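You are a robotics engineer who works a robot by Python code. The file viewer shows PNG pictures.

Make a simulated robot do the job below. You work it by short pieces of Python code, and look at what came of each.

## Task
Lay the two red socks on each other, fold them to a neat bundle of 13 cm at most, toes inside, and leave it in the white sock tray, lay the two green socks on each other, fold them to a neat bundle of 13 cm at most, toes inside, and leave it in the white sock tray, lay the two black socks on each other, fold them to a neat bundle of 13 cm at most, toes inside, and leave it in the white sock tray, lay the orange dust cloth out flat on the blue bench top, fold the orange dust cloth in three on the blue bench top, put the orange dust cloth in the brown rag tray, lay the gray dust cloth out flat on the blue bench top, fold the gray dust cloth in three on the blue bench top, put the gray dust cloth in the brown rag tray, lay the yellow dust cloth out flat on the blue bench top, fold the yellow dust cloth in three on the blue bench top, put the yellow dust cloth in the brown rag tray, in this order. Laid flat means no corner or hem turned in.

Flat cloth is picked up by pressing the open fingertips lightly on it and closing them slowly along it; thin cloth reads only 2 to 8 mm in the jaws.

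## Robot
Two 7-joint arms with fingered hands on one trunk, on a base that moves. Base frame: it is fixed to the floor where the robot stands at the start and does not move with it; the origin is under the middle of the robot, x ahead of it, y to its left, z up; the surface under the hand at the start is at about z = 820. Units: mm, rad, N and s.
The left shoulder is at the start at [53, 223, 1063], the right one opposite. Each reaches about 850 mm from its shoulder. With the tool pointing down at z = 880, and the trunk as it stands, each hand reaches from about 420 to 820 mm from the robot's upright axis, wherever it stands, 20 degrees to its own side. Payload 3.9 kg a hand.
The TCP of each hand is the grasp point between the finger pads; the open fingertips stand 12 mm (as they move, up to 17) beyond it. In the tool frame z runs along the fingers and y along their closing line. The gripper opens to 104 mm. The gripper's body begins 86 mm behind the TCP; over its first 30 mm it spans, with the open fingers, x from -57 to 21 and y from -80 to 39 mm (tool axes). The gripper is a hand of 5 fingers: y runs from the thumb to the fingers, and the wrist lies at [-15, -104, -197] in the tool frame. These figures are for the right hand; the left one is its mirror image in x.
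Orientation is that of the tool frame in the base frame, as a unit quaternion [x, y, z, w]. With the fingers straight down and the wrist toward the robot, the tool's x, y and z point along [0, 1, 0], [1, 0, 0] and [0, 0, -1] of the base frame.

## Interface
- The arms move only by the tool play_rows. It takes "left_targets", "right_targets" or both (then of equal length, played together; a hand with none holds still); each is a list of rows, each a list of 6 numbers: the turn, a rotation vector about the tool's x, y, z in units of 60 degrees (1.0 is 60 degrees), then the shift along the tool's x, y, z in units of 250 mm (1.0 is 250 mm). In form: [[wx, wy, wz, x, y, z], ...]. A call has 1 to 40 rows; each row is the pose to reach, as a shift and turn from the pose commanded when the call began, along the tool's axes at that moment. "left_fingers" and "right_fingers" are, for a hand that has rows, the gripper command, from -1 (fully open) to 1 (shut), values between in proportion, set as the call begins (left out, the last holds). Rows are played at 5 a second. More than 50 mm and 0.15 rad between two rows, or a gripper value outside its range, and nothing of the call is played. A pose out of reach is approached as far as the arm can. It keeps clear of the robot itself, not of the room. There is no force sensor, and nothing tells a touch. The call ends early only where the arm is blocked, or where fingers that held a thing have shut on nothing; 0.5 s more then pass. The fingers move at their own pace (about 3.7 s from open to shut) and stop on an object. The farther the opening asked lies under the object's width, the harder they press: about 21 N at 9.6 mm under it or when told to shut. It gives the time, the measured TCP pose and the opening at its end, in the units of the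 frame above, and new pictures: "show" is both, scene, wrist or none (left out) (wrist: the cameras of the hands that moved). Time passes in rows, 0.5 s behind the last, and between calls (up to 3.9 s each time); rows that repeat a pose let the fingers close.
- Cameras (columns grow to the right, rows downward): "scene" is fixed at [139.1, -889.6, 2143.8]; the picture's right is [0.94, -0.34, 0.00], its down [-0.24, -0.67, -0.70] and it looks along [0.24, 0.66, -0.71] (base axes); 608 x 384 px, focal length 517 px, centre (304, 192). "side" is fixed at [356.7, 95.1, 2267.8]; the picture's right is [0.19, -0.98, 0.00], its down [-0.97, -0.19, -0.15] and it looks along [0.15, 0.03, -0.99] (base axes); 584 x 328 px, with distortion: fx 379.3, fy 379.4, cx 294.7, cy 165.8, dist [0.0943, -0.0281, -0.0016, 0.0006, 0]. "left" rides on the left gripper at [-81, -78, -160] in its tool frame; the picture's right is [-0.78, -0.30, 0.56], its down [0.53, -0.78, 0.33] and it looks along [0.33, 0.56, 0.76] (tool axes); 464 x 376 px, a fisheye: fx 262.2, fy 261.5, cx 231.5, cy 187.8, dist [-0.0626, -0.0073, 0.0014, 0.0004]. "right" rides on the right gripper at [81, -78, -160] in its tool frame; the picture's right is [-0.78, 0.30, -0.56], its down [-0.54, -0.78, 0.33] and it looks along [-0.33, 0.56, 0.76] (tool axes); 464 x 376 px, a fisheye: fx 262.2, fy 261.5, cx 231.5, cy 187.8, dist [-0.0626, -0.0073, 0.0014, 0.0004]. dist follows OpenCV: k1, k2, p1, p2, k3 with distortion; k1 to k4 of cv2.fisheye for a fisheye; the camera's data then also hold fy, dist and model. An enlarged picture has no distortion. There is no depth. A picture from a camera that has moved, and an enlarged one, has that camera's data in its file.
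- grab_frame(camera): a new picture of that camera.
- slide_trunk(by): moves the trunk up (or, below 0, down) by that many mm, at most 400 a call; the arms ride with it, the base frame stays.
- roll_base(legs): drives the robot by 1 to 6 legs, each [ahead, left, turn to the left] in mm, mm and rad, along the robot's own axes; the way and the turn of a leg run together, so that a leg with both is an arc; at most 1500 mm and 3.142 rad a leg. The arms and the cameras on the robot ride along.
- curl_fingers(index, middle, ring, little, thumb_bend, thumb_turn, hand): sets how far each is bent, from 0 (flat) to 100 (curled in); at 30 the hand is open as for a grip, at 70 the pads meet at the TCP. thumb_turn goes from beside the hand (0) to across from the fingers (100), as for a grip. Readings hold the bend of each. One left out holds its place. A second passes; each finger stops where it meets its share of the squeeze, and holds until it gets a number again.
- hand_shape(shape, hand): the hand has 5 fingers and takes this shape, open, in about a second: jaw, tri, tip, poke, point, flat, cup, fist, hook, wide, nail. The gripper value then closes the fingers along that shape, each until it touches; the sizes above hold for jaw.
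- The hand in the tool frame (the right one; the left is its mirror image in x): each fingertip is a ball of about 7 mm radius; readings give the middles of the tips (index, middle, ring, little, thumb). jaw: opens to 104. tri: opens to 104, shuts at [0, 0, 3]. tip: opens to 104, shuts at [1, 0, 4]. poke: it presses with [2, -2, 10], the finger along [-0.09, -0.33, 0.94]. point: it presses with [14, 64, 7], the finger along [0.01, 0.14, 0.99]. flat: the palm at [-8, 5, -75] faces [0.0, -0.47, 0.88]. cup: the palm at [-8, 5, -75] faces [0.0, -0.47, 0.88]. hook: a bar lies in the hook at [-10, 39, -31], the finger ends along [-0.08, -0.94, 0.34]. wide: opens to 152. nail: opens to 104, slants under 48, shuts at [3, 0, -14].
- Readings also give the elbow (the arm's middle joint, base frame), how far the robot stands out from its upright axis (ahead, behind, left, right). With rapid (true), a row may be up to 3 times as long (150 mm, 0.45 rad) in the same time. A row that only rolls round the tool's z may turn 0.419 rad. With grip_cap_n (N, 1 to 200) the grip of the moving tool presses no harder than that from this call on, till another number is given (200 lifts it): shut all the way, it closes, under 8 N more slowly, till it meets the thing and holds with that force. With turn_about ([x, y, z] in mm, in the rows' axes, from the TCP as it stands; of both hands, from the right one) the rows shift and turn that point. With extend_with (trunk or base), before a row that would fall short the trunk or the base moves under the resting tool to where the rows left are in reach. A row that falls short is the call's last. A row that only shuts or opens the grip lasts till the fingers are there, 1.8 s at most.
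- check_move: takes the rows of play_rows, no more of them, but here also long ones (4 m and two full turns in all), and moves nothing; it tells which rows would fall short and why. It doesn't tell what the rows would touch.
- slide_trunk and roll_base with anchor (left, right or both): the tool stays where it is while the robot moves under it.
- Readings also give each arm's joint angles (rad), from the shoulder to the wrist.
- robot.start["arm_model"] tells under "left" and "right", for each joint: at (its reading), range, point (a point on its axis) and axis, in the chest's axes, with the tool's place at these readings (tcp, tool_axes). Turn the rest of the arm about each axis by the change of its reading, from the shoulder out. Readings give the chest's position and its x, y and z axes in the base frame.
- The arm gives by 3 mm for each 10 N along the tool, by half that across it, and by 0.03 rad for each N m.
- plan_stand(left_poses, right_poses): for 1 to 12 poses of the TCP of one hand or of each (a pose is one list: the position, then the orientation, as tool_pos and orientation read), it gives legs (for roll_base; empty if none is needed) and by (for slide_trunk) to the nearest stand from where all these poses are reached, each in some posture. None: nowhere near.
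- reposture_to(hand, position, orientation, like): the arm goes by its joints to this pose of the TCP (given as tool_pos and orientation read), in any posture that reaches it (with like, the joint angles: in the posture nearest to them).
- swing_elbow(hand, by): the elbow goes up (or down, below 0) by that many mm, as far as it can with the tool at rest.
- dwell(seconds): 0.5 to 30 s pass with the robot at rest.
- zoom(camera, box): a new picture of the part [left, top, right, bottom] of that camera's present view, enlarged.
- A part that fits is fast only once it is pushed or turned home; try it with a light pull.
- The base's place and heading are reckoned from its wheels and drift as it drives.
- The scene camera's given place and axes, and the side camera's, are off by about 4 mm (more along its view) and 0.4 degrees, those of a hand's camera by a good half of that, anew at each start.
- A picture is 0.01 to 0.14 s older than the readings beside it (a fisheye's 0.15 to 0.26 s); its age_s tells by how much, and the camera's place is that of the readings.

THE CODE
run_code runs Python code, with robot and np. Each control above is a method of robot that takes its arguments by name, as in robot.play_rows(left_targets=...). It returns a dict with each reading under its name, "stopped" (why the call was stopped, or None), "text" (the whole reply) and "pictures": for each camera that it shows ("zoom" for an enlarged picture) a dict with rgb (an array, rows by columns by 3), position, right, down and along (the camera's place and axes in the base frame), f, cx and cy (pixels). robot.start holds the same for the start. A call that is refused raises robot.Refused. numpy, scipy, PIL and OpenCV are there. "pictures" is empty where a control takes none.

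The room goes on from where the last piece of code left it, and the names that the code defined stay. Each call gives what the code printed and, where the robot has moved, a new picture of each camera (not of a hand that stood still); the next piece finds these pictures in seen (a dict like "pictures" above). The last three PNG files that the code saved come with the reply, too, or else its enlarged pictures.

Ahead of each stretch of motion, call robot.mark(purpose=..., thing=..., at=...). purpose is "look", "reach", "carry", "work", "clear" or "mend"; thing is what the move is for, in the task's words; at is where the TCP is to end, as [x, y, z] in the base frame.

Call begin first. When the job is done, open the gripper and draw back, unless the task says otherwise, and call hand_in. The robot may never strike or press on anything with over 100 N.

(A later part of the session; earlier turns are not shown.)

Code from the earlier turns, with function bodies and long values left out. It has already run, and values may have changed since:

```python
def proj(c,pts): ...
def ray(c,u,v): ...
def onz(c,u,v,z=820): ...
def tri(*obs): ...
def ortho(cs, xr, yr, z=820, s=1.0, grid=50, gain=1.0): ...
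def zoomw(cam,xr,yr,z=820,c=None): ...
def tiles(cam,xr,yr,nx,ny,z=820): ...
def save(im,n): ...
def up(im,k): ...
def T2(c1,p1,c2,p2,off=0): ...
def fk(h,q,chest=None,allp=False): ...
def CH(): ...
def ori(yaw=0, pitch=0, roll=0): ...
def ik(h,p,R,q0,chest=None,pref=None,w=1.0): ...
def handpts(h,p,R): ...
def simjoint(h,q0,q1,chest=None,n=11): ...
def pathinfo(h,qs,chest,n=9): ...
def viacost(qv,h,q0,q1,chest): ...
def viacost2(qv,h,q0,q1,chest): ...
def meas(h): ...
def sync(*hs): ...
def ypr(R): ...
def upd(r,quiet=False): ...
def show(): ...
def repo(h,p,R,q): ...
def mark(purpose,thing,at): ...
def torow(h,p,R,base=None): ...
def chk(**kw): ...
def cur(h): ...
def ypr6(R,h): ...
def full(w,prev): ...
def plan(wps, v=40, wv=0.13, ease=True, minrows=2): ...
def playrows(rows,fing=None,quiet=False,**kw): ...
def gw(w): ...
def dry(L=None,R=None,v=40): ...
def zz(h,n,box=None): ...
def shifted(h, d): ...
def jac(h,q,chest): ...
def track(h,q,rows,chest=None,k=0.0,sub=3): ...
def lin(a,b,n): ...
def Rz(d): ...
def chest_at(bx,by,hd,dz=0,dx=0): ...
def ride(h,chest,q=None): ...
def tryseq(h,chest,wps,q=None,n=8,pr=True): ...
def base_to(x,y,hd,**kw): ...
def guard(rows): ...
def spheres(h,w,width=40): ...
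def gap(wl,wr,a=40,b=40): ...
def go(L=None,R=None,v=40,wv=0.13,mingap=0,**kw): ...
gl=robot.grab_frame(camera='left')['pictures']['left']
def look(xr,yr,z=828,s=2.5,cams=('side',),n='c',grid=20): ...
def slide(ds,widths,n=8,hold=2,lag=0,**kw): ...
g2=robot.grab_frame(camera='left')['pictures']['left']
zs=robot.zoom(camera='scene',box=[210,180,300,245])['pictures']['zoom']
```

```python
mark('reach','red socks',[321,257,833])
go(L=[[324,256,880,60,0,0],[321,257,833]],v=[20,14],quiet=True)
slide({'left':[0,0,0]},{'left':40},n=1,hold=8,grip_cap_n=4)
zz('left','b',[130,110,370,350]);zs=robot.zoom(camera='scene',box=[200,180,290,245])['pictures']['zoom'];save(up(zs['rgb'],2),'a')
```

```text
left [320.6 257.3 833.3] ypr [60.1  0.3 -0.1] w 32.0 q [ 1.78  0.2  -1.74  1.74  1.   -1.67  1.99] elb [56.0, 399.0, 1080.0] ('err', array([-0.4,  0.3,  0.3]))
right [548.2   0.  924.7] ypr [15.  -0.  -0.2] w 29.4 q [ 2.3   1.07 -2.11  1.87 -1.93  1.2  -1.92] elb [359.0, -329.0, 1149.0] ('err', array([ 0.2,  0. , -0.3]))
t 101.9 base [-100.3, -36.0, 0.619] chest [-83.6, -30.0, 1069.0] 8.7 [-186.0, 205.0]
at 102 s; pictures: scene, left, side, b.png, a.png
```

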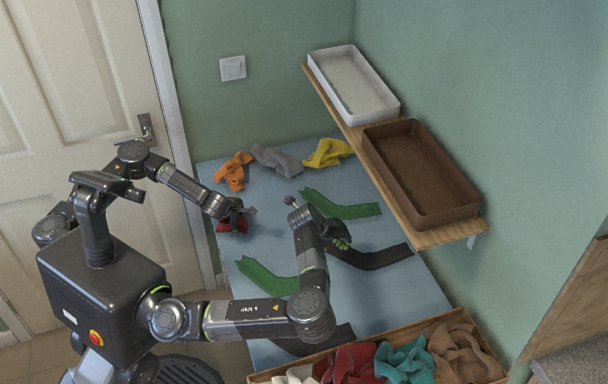

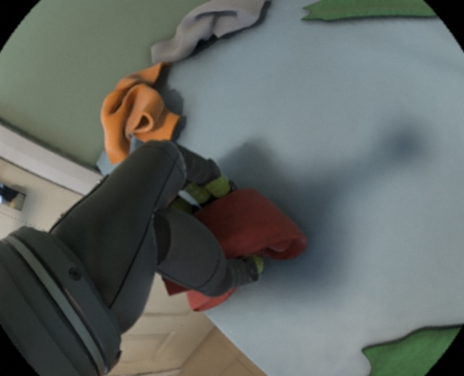

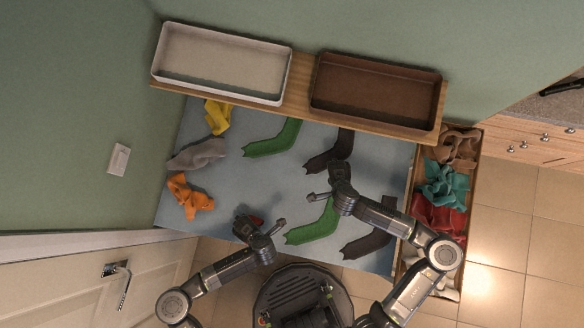

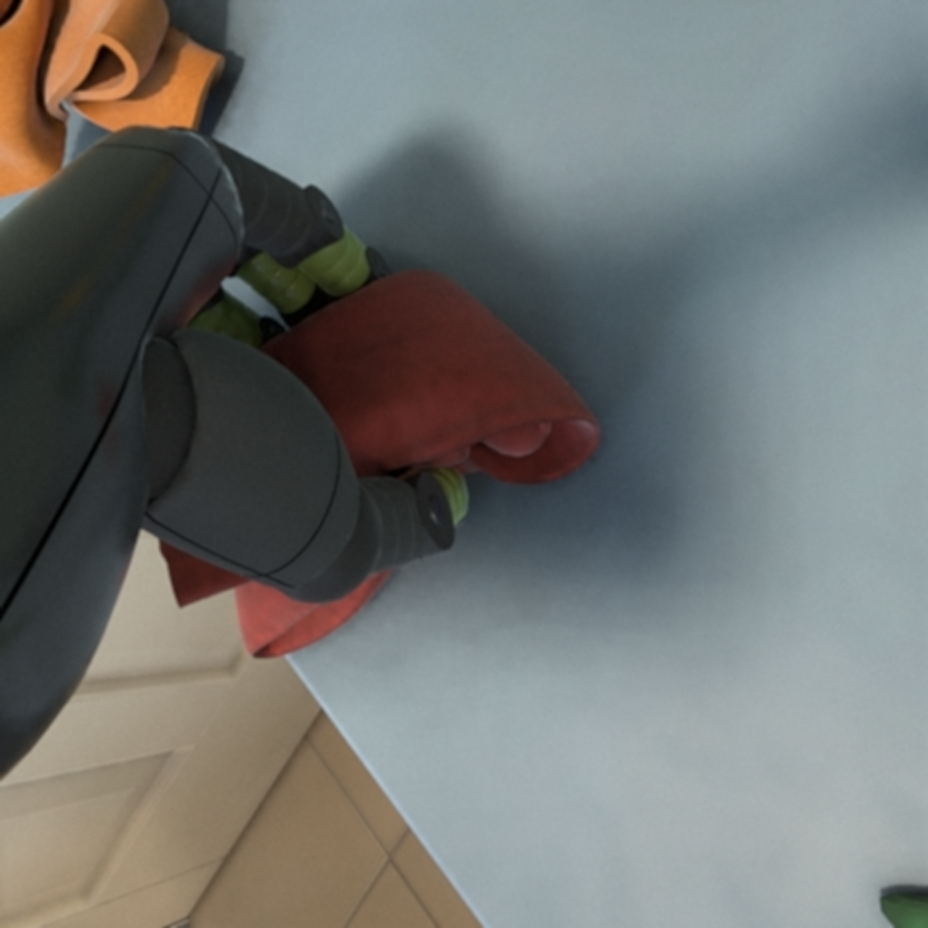

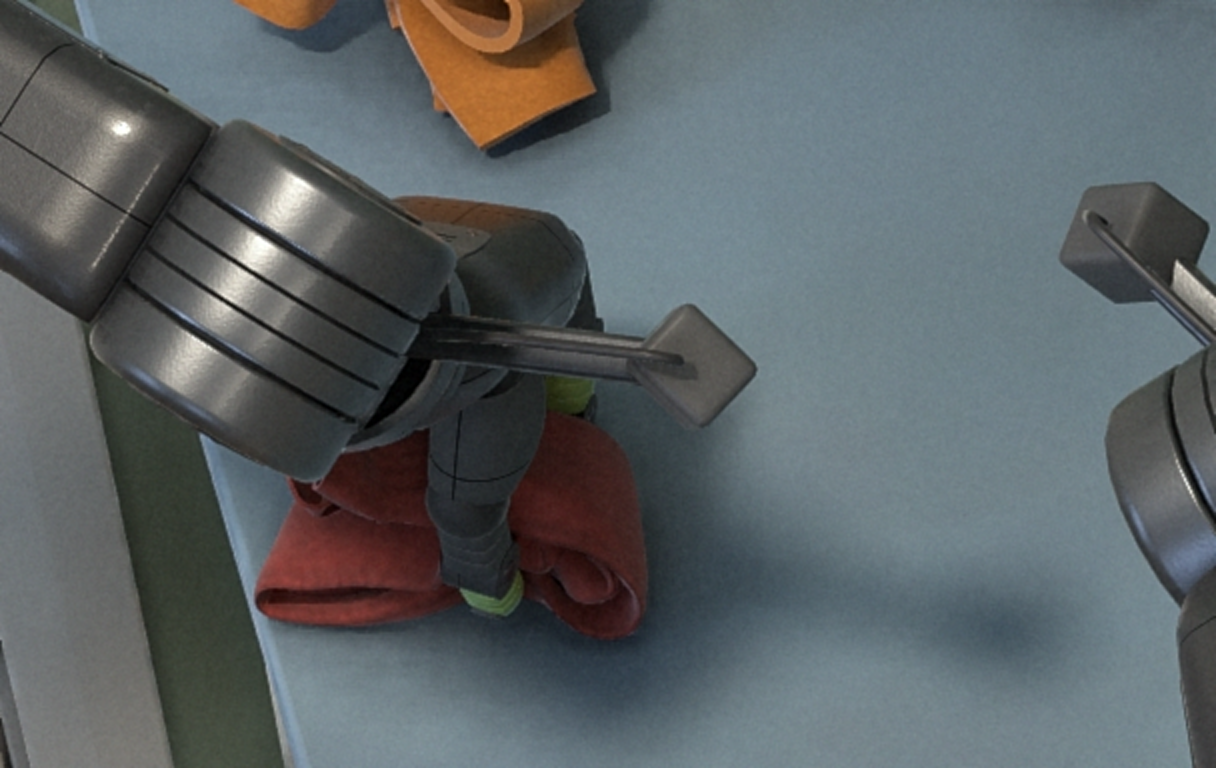

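```python
mark('carry','red socks',[760,495,1205])
go(L=[[323,257,860],[345,250,920,40,0,0]],v=[10,20])
zz('left','b',[130,110,370,350]);zs=robot.zoom(camera='scene',box=[200,165,290,230])['pictures']['zoom'];save(up(zs['rgb'],2),'a')
```

```text
left [344.4 250.3 920.5] ypr [39.8  0.1  0.3] w 22.8 q [ 1.92  0.25 -1.62  1.73  1.11 -1.54  1.57] elb [39.0, 409.0, 1124.0] ('err', array([-0.6,  0.3,  0.5]))
right [548.2   0.  924.7] ypr [15.  -0.  -0.2] w 29.4 q [ 2.3   1.07 -2.11  1.87 -1.93  1.2  -1.92] elb [359.0, -330.0, 1148.0] ('err', array([ 0.2,  0. , -0.3]))
t 104.0 base [-100.3, -36.0, 0.619] chest [-83.5, -29.8, 1068.6] 8.8 [-186.0, 205.0]
at 105 s; pictures: scene, left, side, b.png, a.png
```

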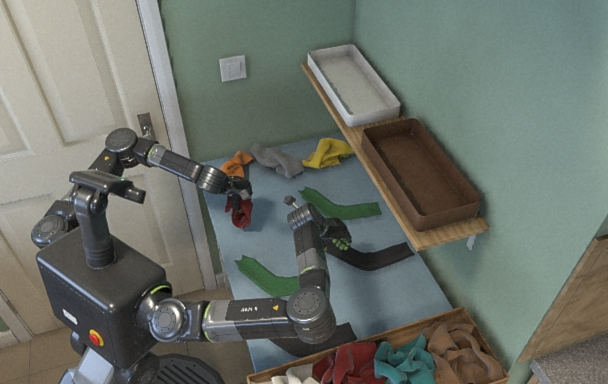

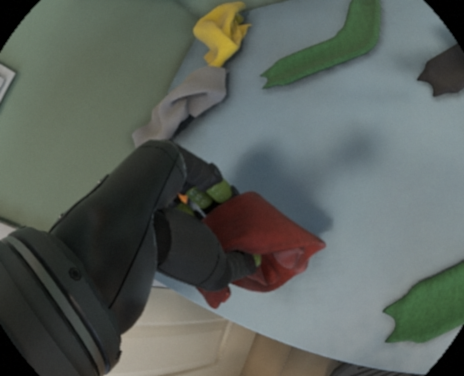

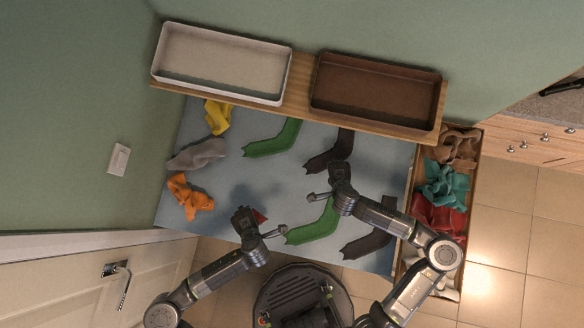

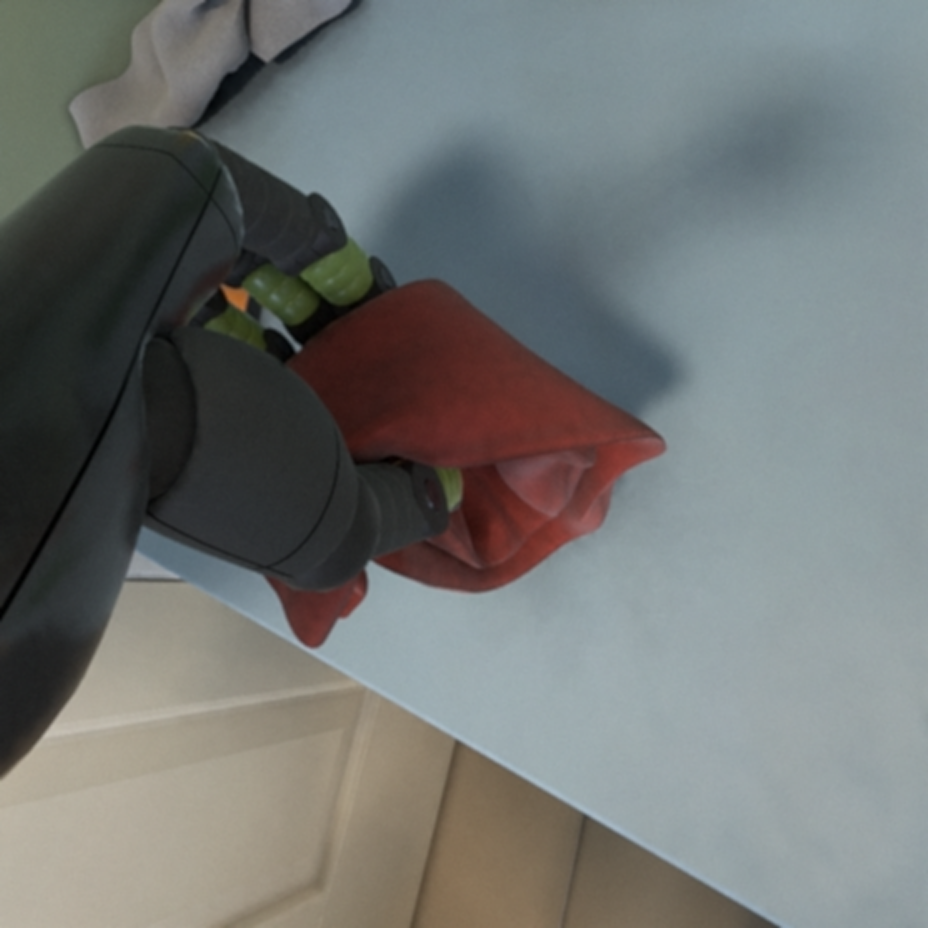

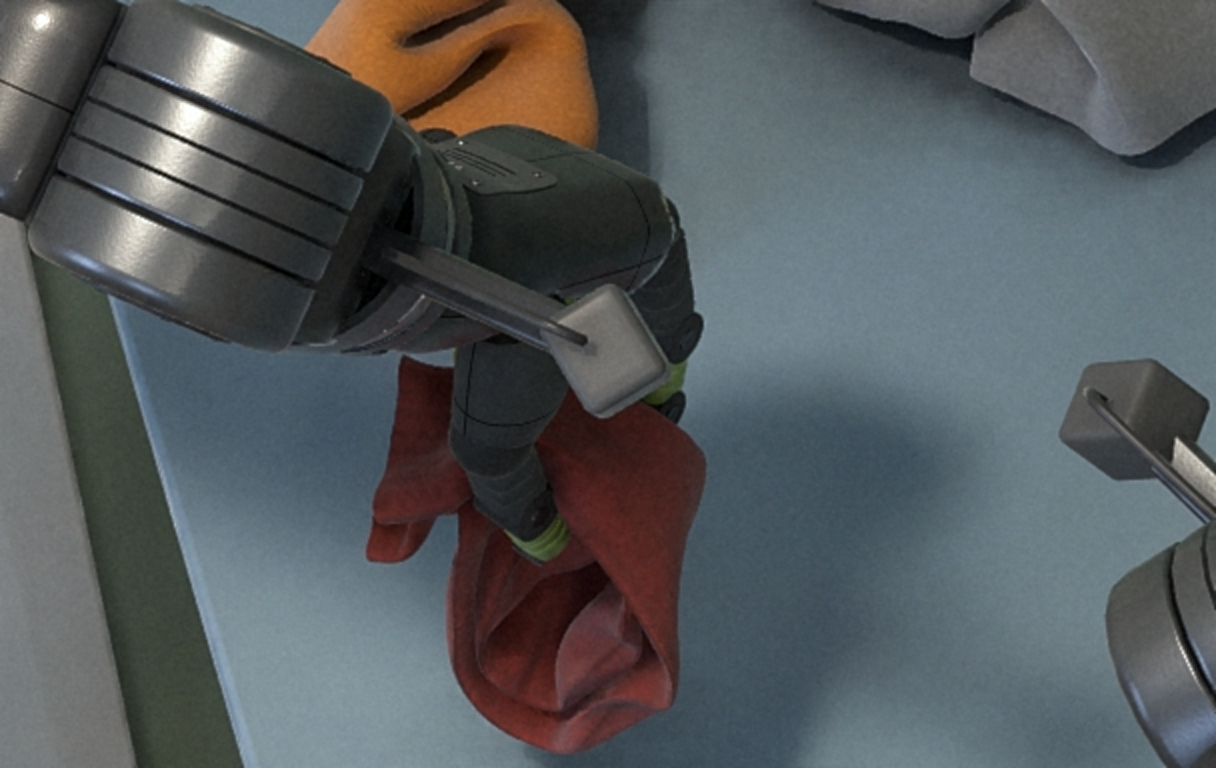

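```python
mark('mend','red socks',[385,275,842])
go(L=[[360,250,905,52,0,0],[374,264,875,57,0,0],[382,276,845,57,0,0]],v=[14,12,10])
zz('left','b',[130,110,370,350]);zs=robot.zoom(camera='scene',box=[210,175,300,240])['pictures']['zoom'];save(up(zs['rgb'],2),'a')
```

```text
left [381.5 276.2 845.3] ypr [57.1  0.1  0.1] w 9.2 q [ 1.78  0.12 -1.72  1.47  1.01 -1.56  1.77] elb [72.0, 380.0, 1082.0] ('err', array([-0.5,  0.2,  0.3]))
right [548.2   0.  924.7] ypr [15.  -0.  -0.2] w 29.4 q [ 2.3   1.07 -2.11  1.87 -1.93  1.2  -1.92] elb [359.0, -329.0, 1149.0] ('err', array([ 0.2,  0. , -0.3]))
t 107.2 base [-100.3, -36.0, 0.619] chest [-83.4, -30.0, 1069.1] 8.7 [-186.0, 205.0]
at 107 s; pictures: scene, left, side, b.png, a.png
```

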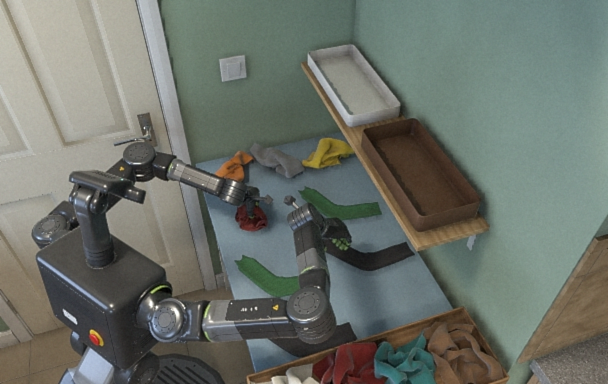

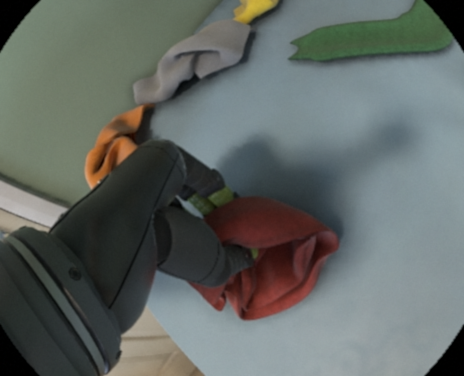

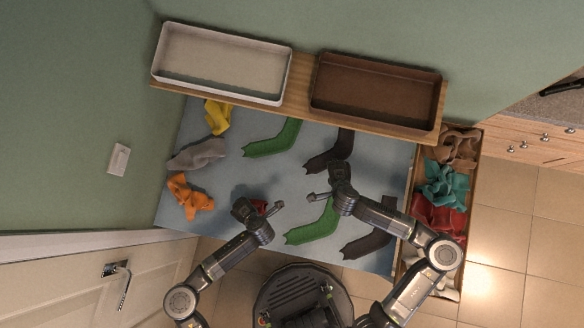

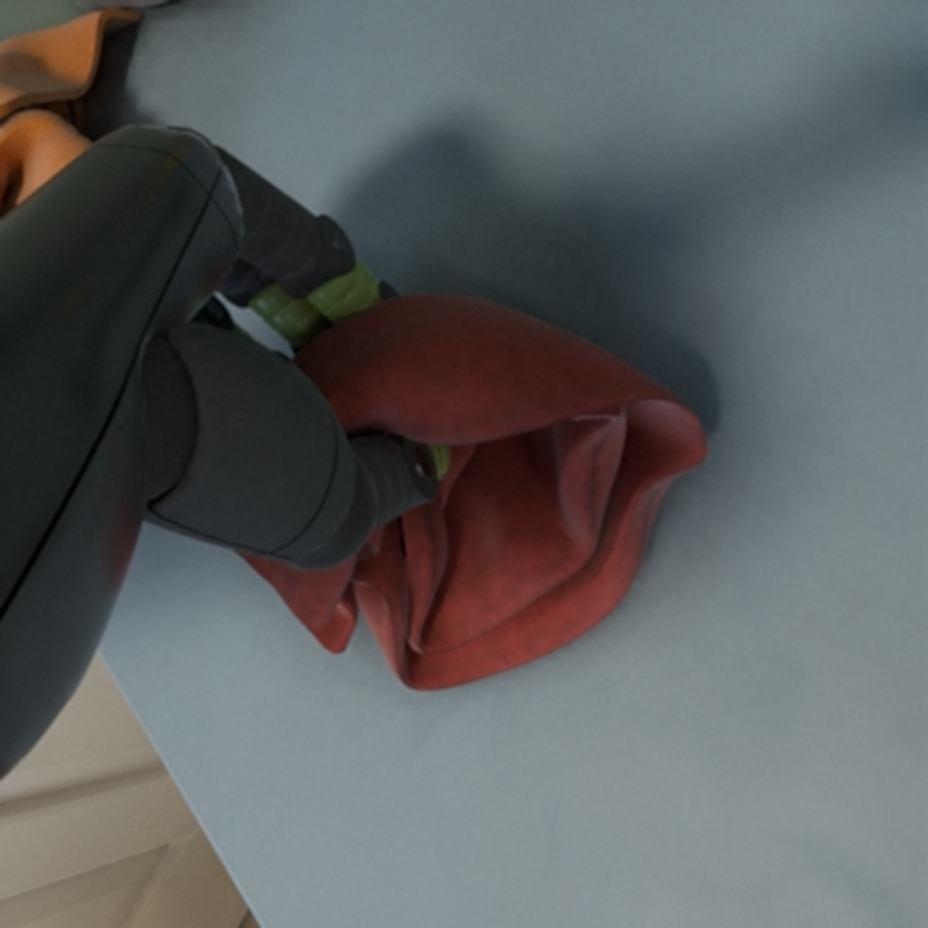

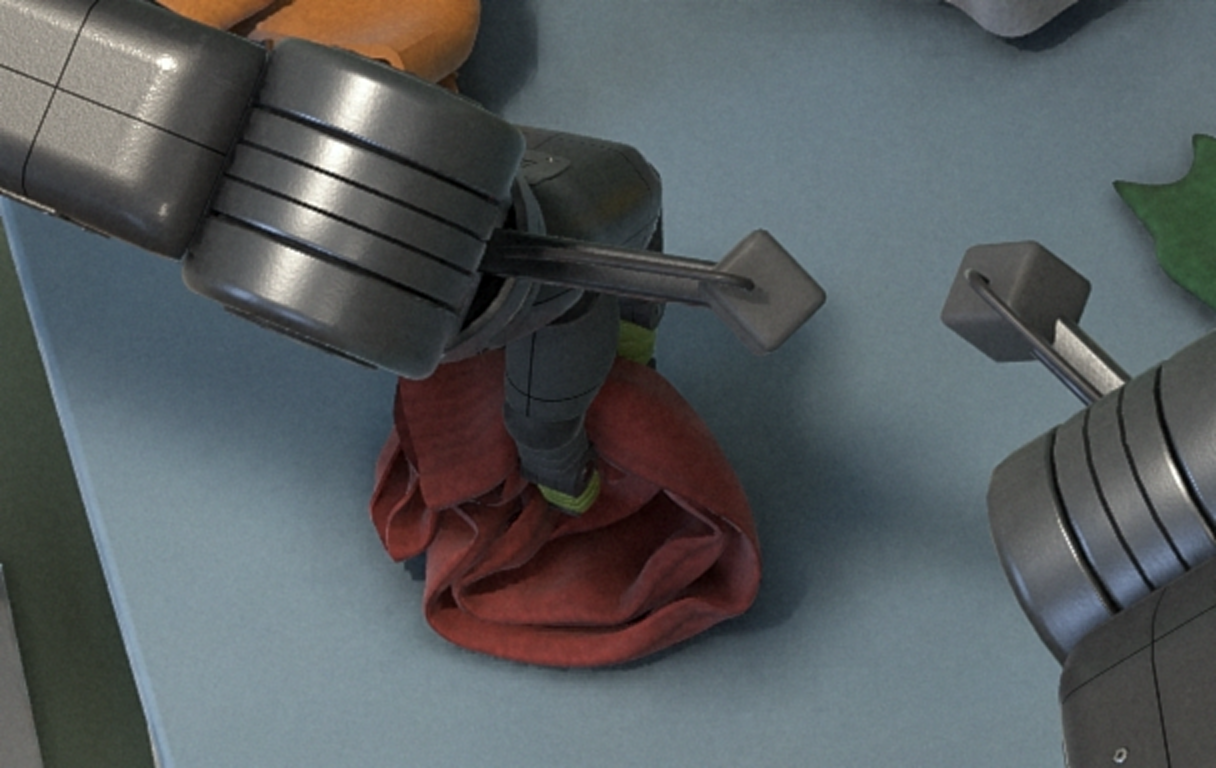

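```python
slide({'left':[0,0,0]},{'left':80},n=1,hold=6,grip_cap_n=200,quiet=True)
go(L=[[378,271,885,57,0,0],[300,300,930,0,0,0]],v=[14,25])
zz('left','b',[130,60,370,300]);zs=robot.zoom(camera='scene',box=[210,175,300,240])['pictures']['zoom'];save(up(zs['rgb'],2),'a')
look((280,480),(170,350),cams=('side','left'),z=835,s=3)
```

```text
left [299.4 299.8 930.9] ypr [ 0.   0.2 -0. ] w 78.9 q [ 1.87  0.63 -1.54  1.87  1.31 -1.13  0.71] elb [-62.0, 477.0, 1104.0] ('err', array([-0.6, -0.2,  0.9]))
right [5.481e+02 1.000e-01 9.248e+02] ypr [15.  -0.  -0.2] w 29.4 q [ 2.3   1.07 -2.11  1.87 -1.93  1.2  -1.92] elb [359.0, -330.0, 1148.0] ('err', array([ 0.1,  0.1, -0.2]))
t 113.0 base [-100.3, -36.0, 0.619] chest [-84.2, -29.2, 1068.7] 8.7 [-186.0, 205.0]
at 113 s; pictures: scene, left, side, b.png, a.png, c.png
```

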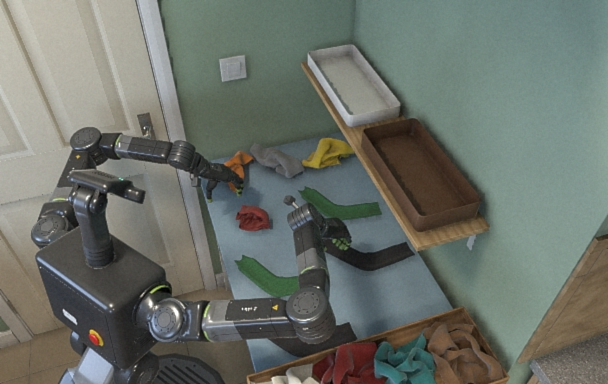

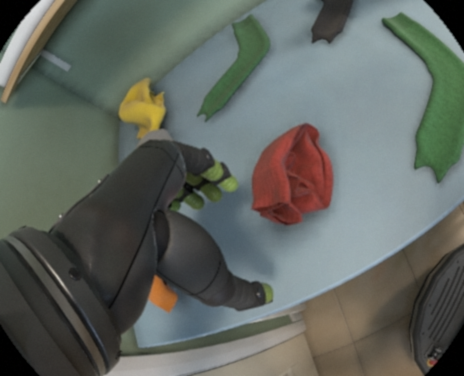

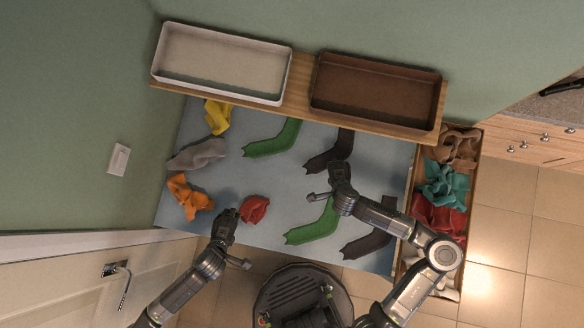

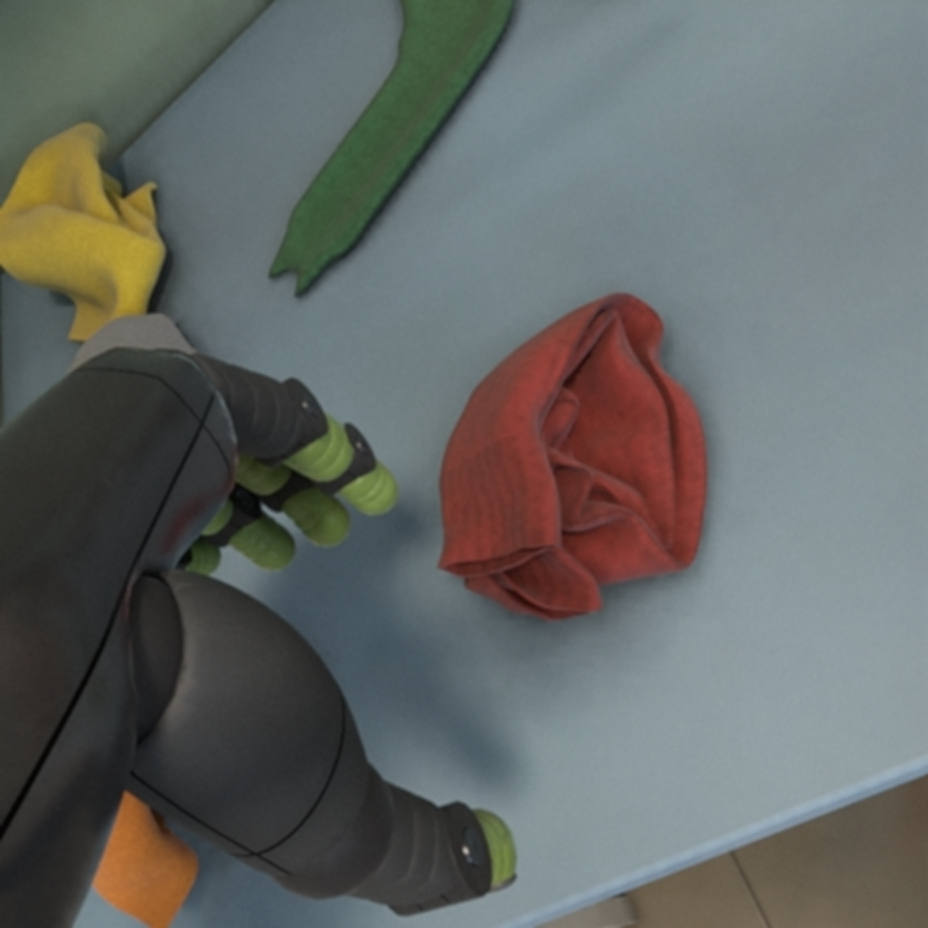

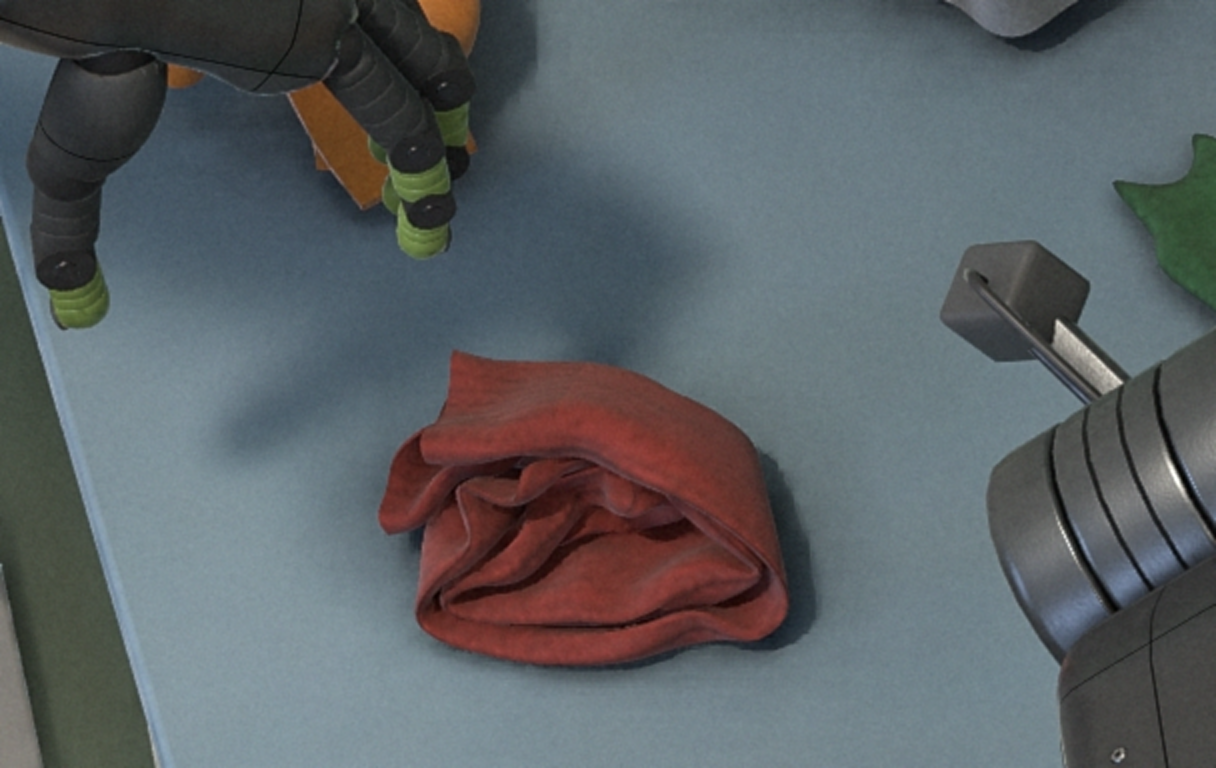

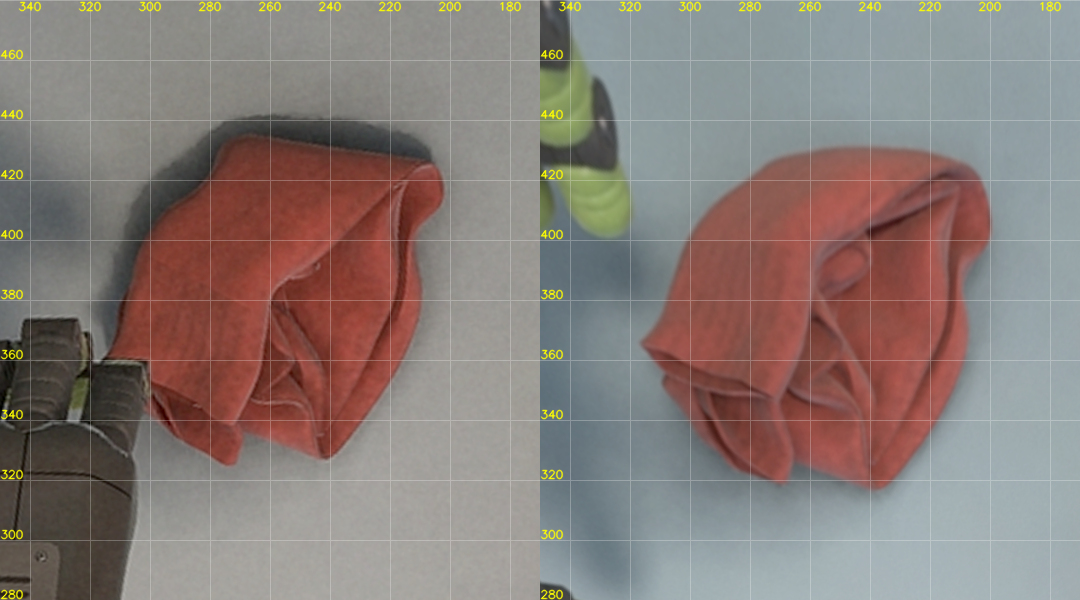

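```python
zl=zz('left','b',[235,160,335,240]); zs=robot.zoom(camera='scene',box=[230,198,278,236])['pictures']['zoom'];save(up(zs['rgb'],2),'a')
```

```text
at 113 s; pictures: b.png, a.png
```

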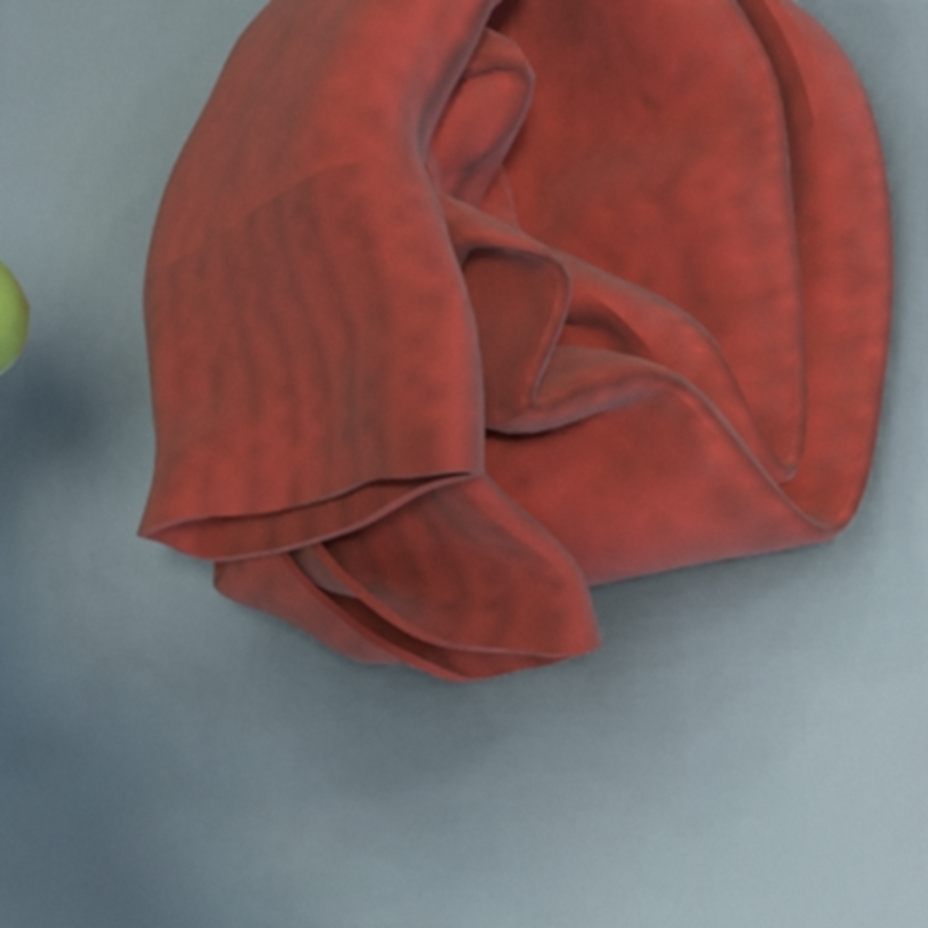

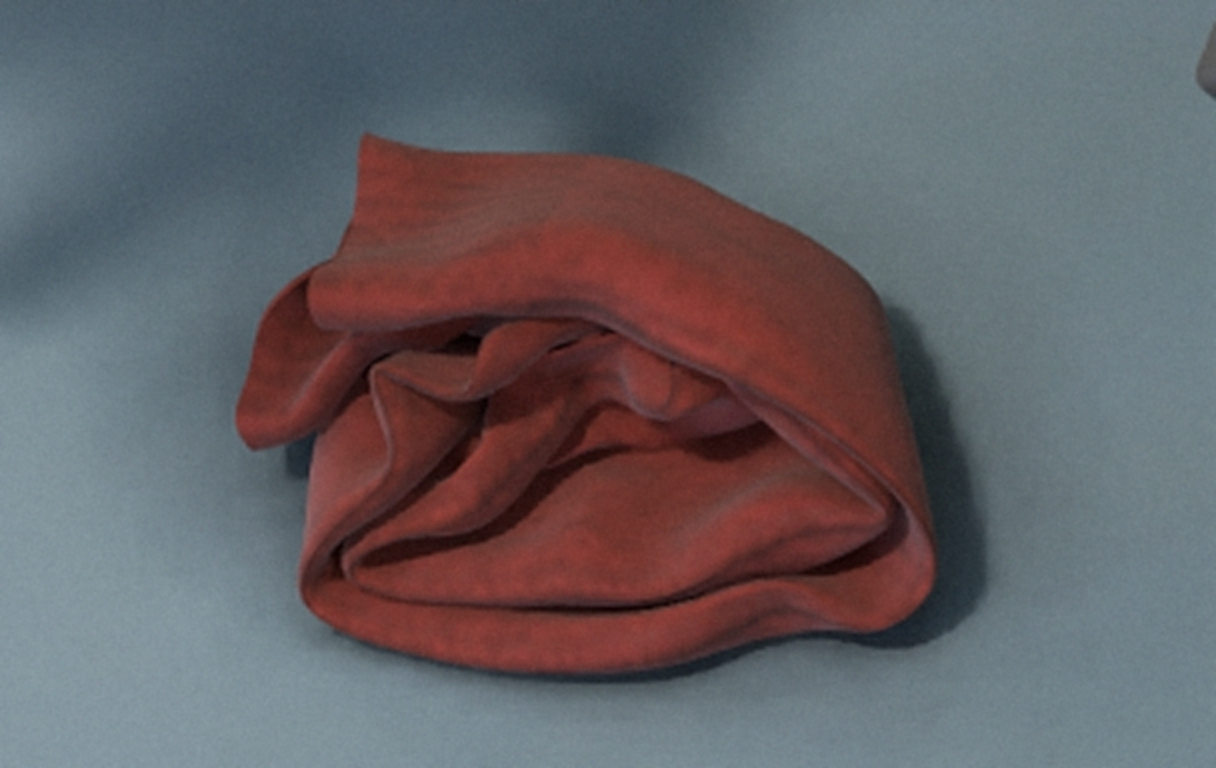

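```python
for n_,a,b in[('outer L',(138,535),(366,133)),('outer R',(478,472),(314,315)),('inner R',(597,650),(245,443)),('crease1 R',(835,535),(303,590)),('rib top',(365,162),(585,262))]:
    print(n_,T2(zl,a,zs,b))
```

```text
outer L (array([350.7, 307.1, 863. ]), [1.5, 1.5])
outer R (array([330.8, 264.6, 869.6]), [1.3, 1.3])
inner R (array([317.4, 267.7, 840.5]), [0.9, 0.9])
crease1 R (array([318.5, 238.9, 833.7]), [1.4, 1.4])
rib top (array([375.2, 260.4, 868.5]), [2.5, 2.5])
at 113 s; pictures: none, as the robot has not moved
```

```python
mark('mend','red socks',[339,285,854])
go(L=[[305,298,895,-20,28,0],[325,290,874,-22,35,0],[339,285,854]],wl=46,v=[25,14,10],quiet=True)
zz('left','a')
slide({'left':[0,0,0]},{'left':0},n=1,hold=6)
zz('left','b');zs=robot.zoom(camera='scene',box=[210,175,300,240])['pictures']['zoom'];save(up(zs['rgb'],2),'c')
```

```text
left [338.5 286.  854. ] ypr [-21.9  35.1   0.4] w 0.0 q [ 1.4   0.79 -1.5   1.86  1.   -0.24  0.32] elb [-121.0, 488.0, 988.0] ('err', array([-0.5,  1. , -0. ]))
right [5.481e+02 2.000e-01 9.248e+02] ypr [15.  -0.  -0.2] w 29.4 q [ 2.29  1.07 -2.11  1.87 -1.93  1.2  -1.92] elb [359.0, -330.0, 1149.0] ('err', array([ 0.1,  0.2, -0.2]))
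t 119.0 base [-100.3, -36.0, 0.619] chest [-84.5, -29.4, 1069.4] 8.7 [-186.0, 205.0]
at 119 s; pictures: scene, left, side, a.png, b.png, c.png
```

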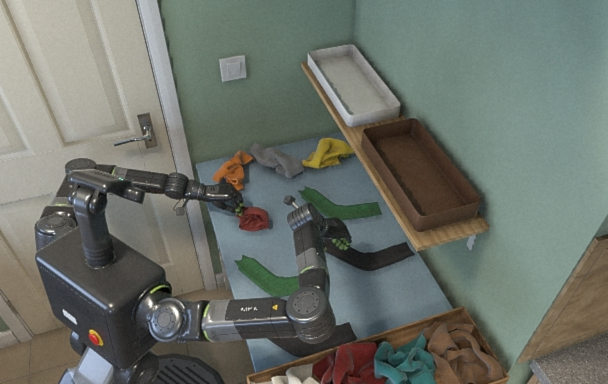

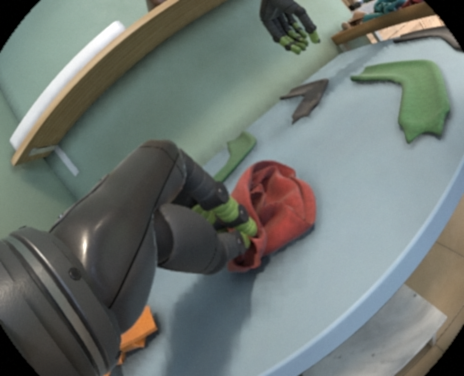

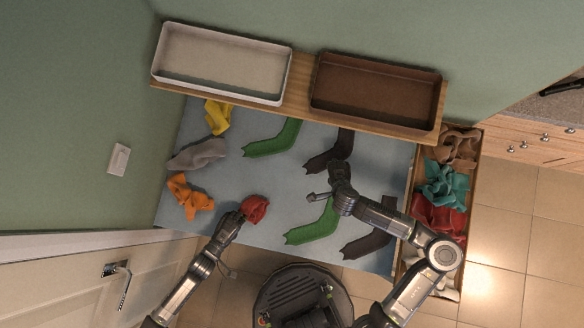

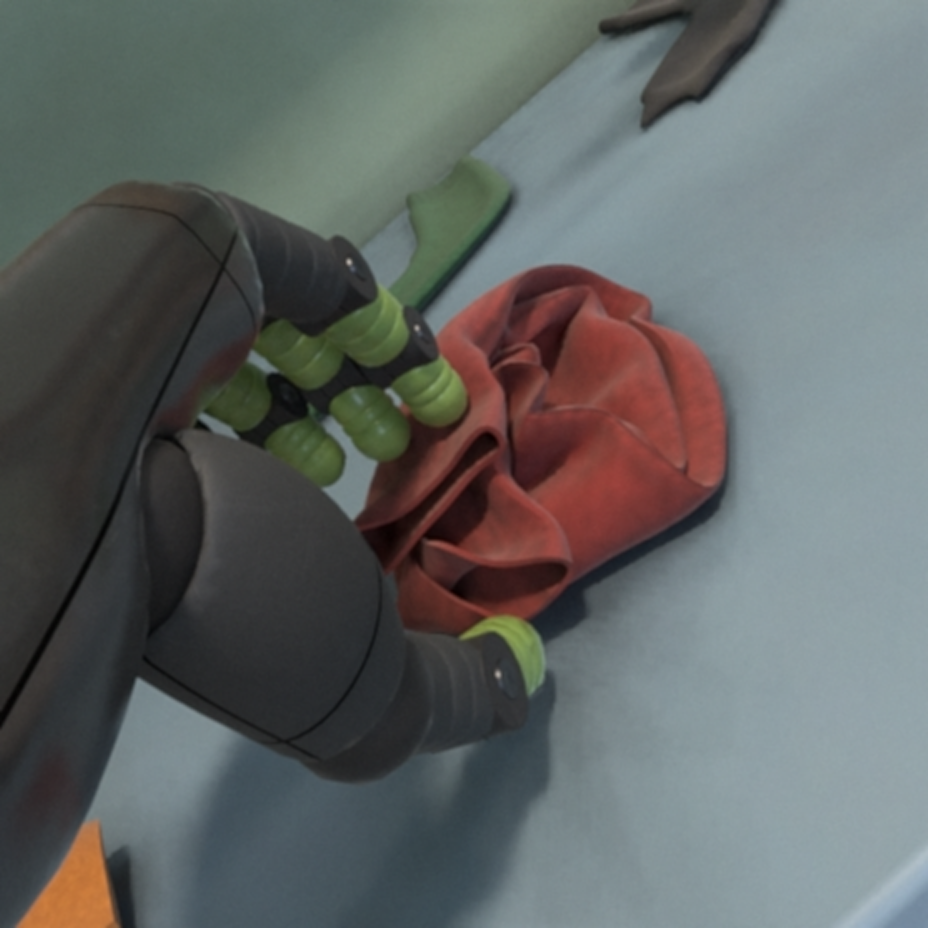

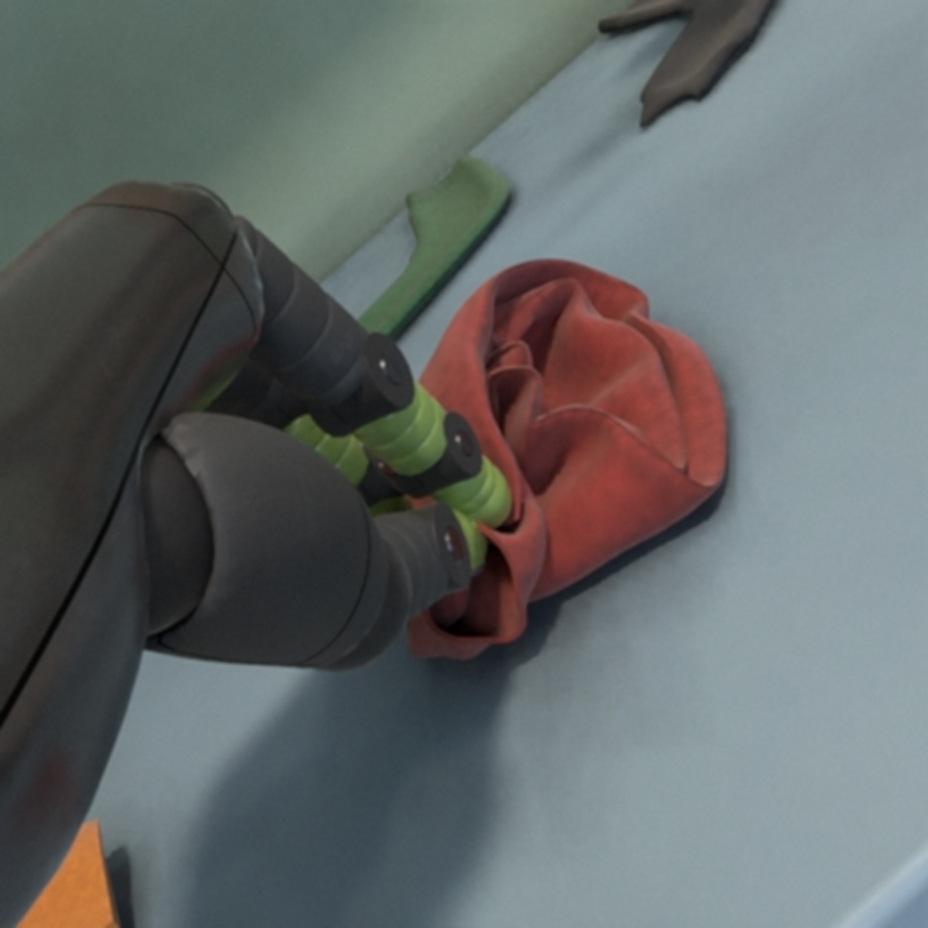

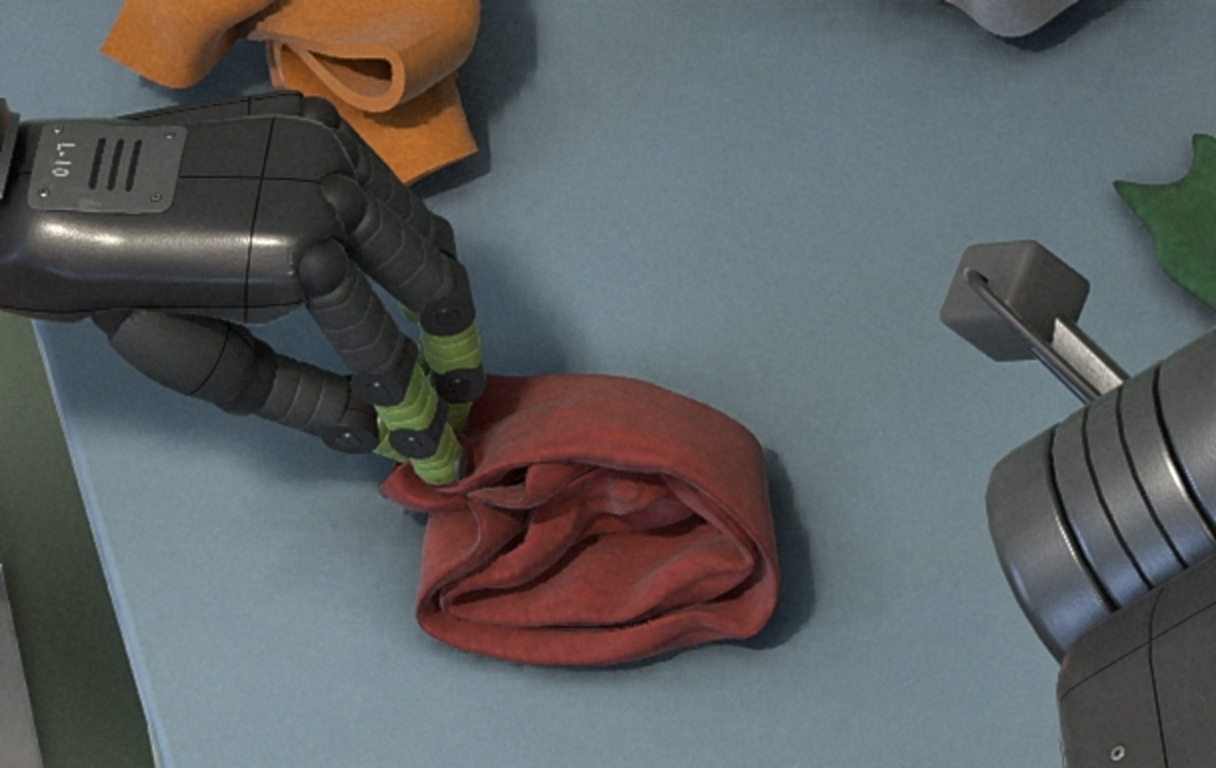

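```python
go(L=[[348,282,892,-20,28,0],[395,262,928,-12,14,0]],v=16,quiet=True)
zs=robot.zoom(camera='scene',box=[215,170,305,235])['pictures']['zoom'];save(up(zs['rgb'],2),'c'); zz('left','b',[130,130,370,376])
```

```text
at 122 s; pictures: scene, left, side, c.png, b.png
```

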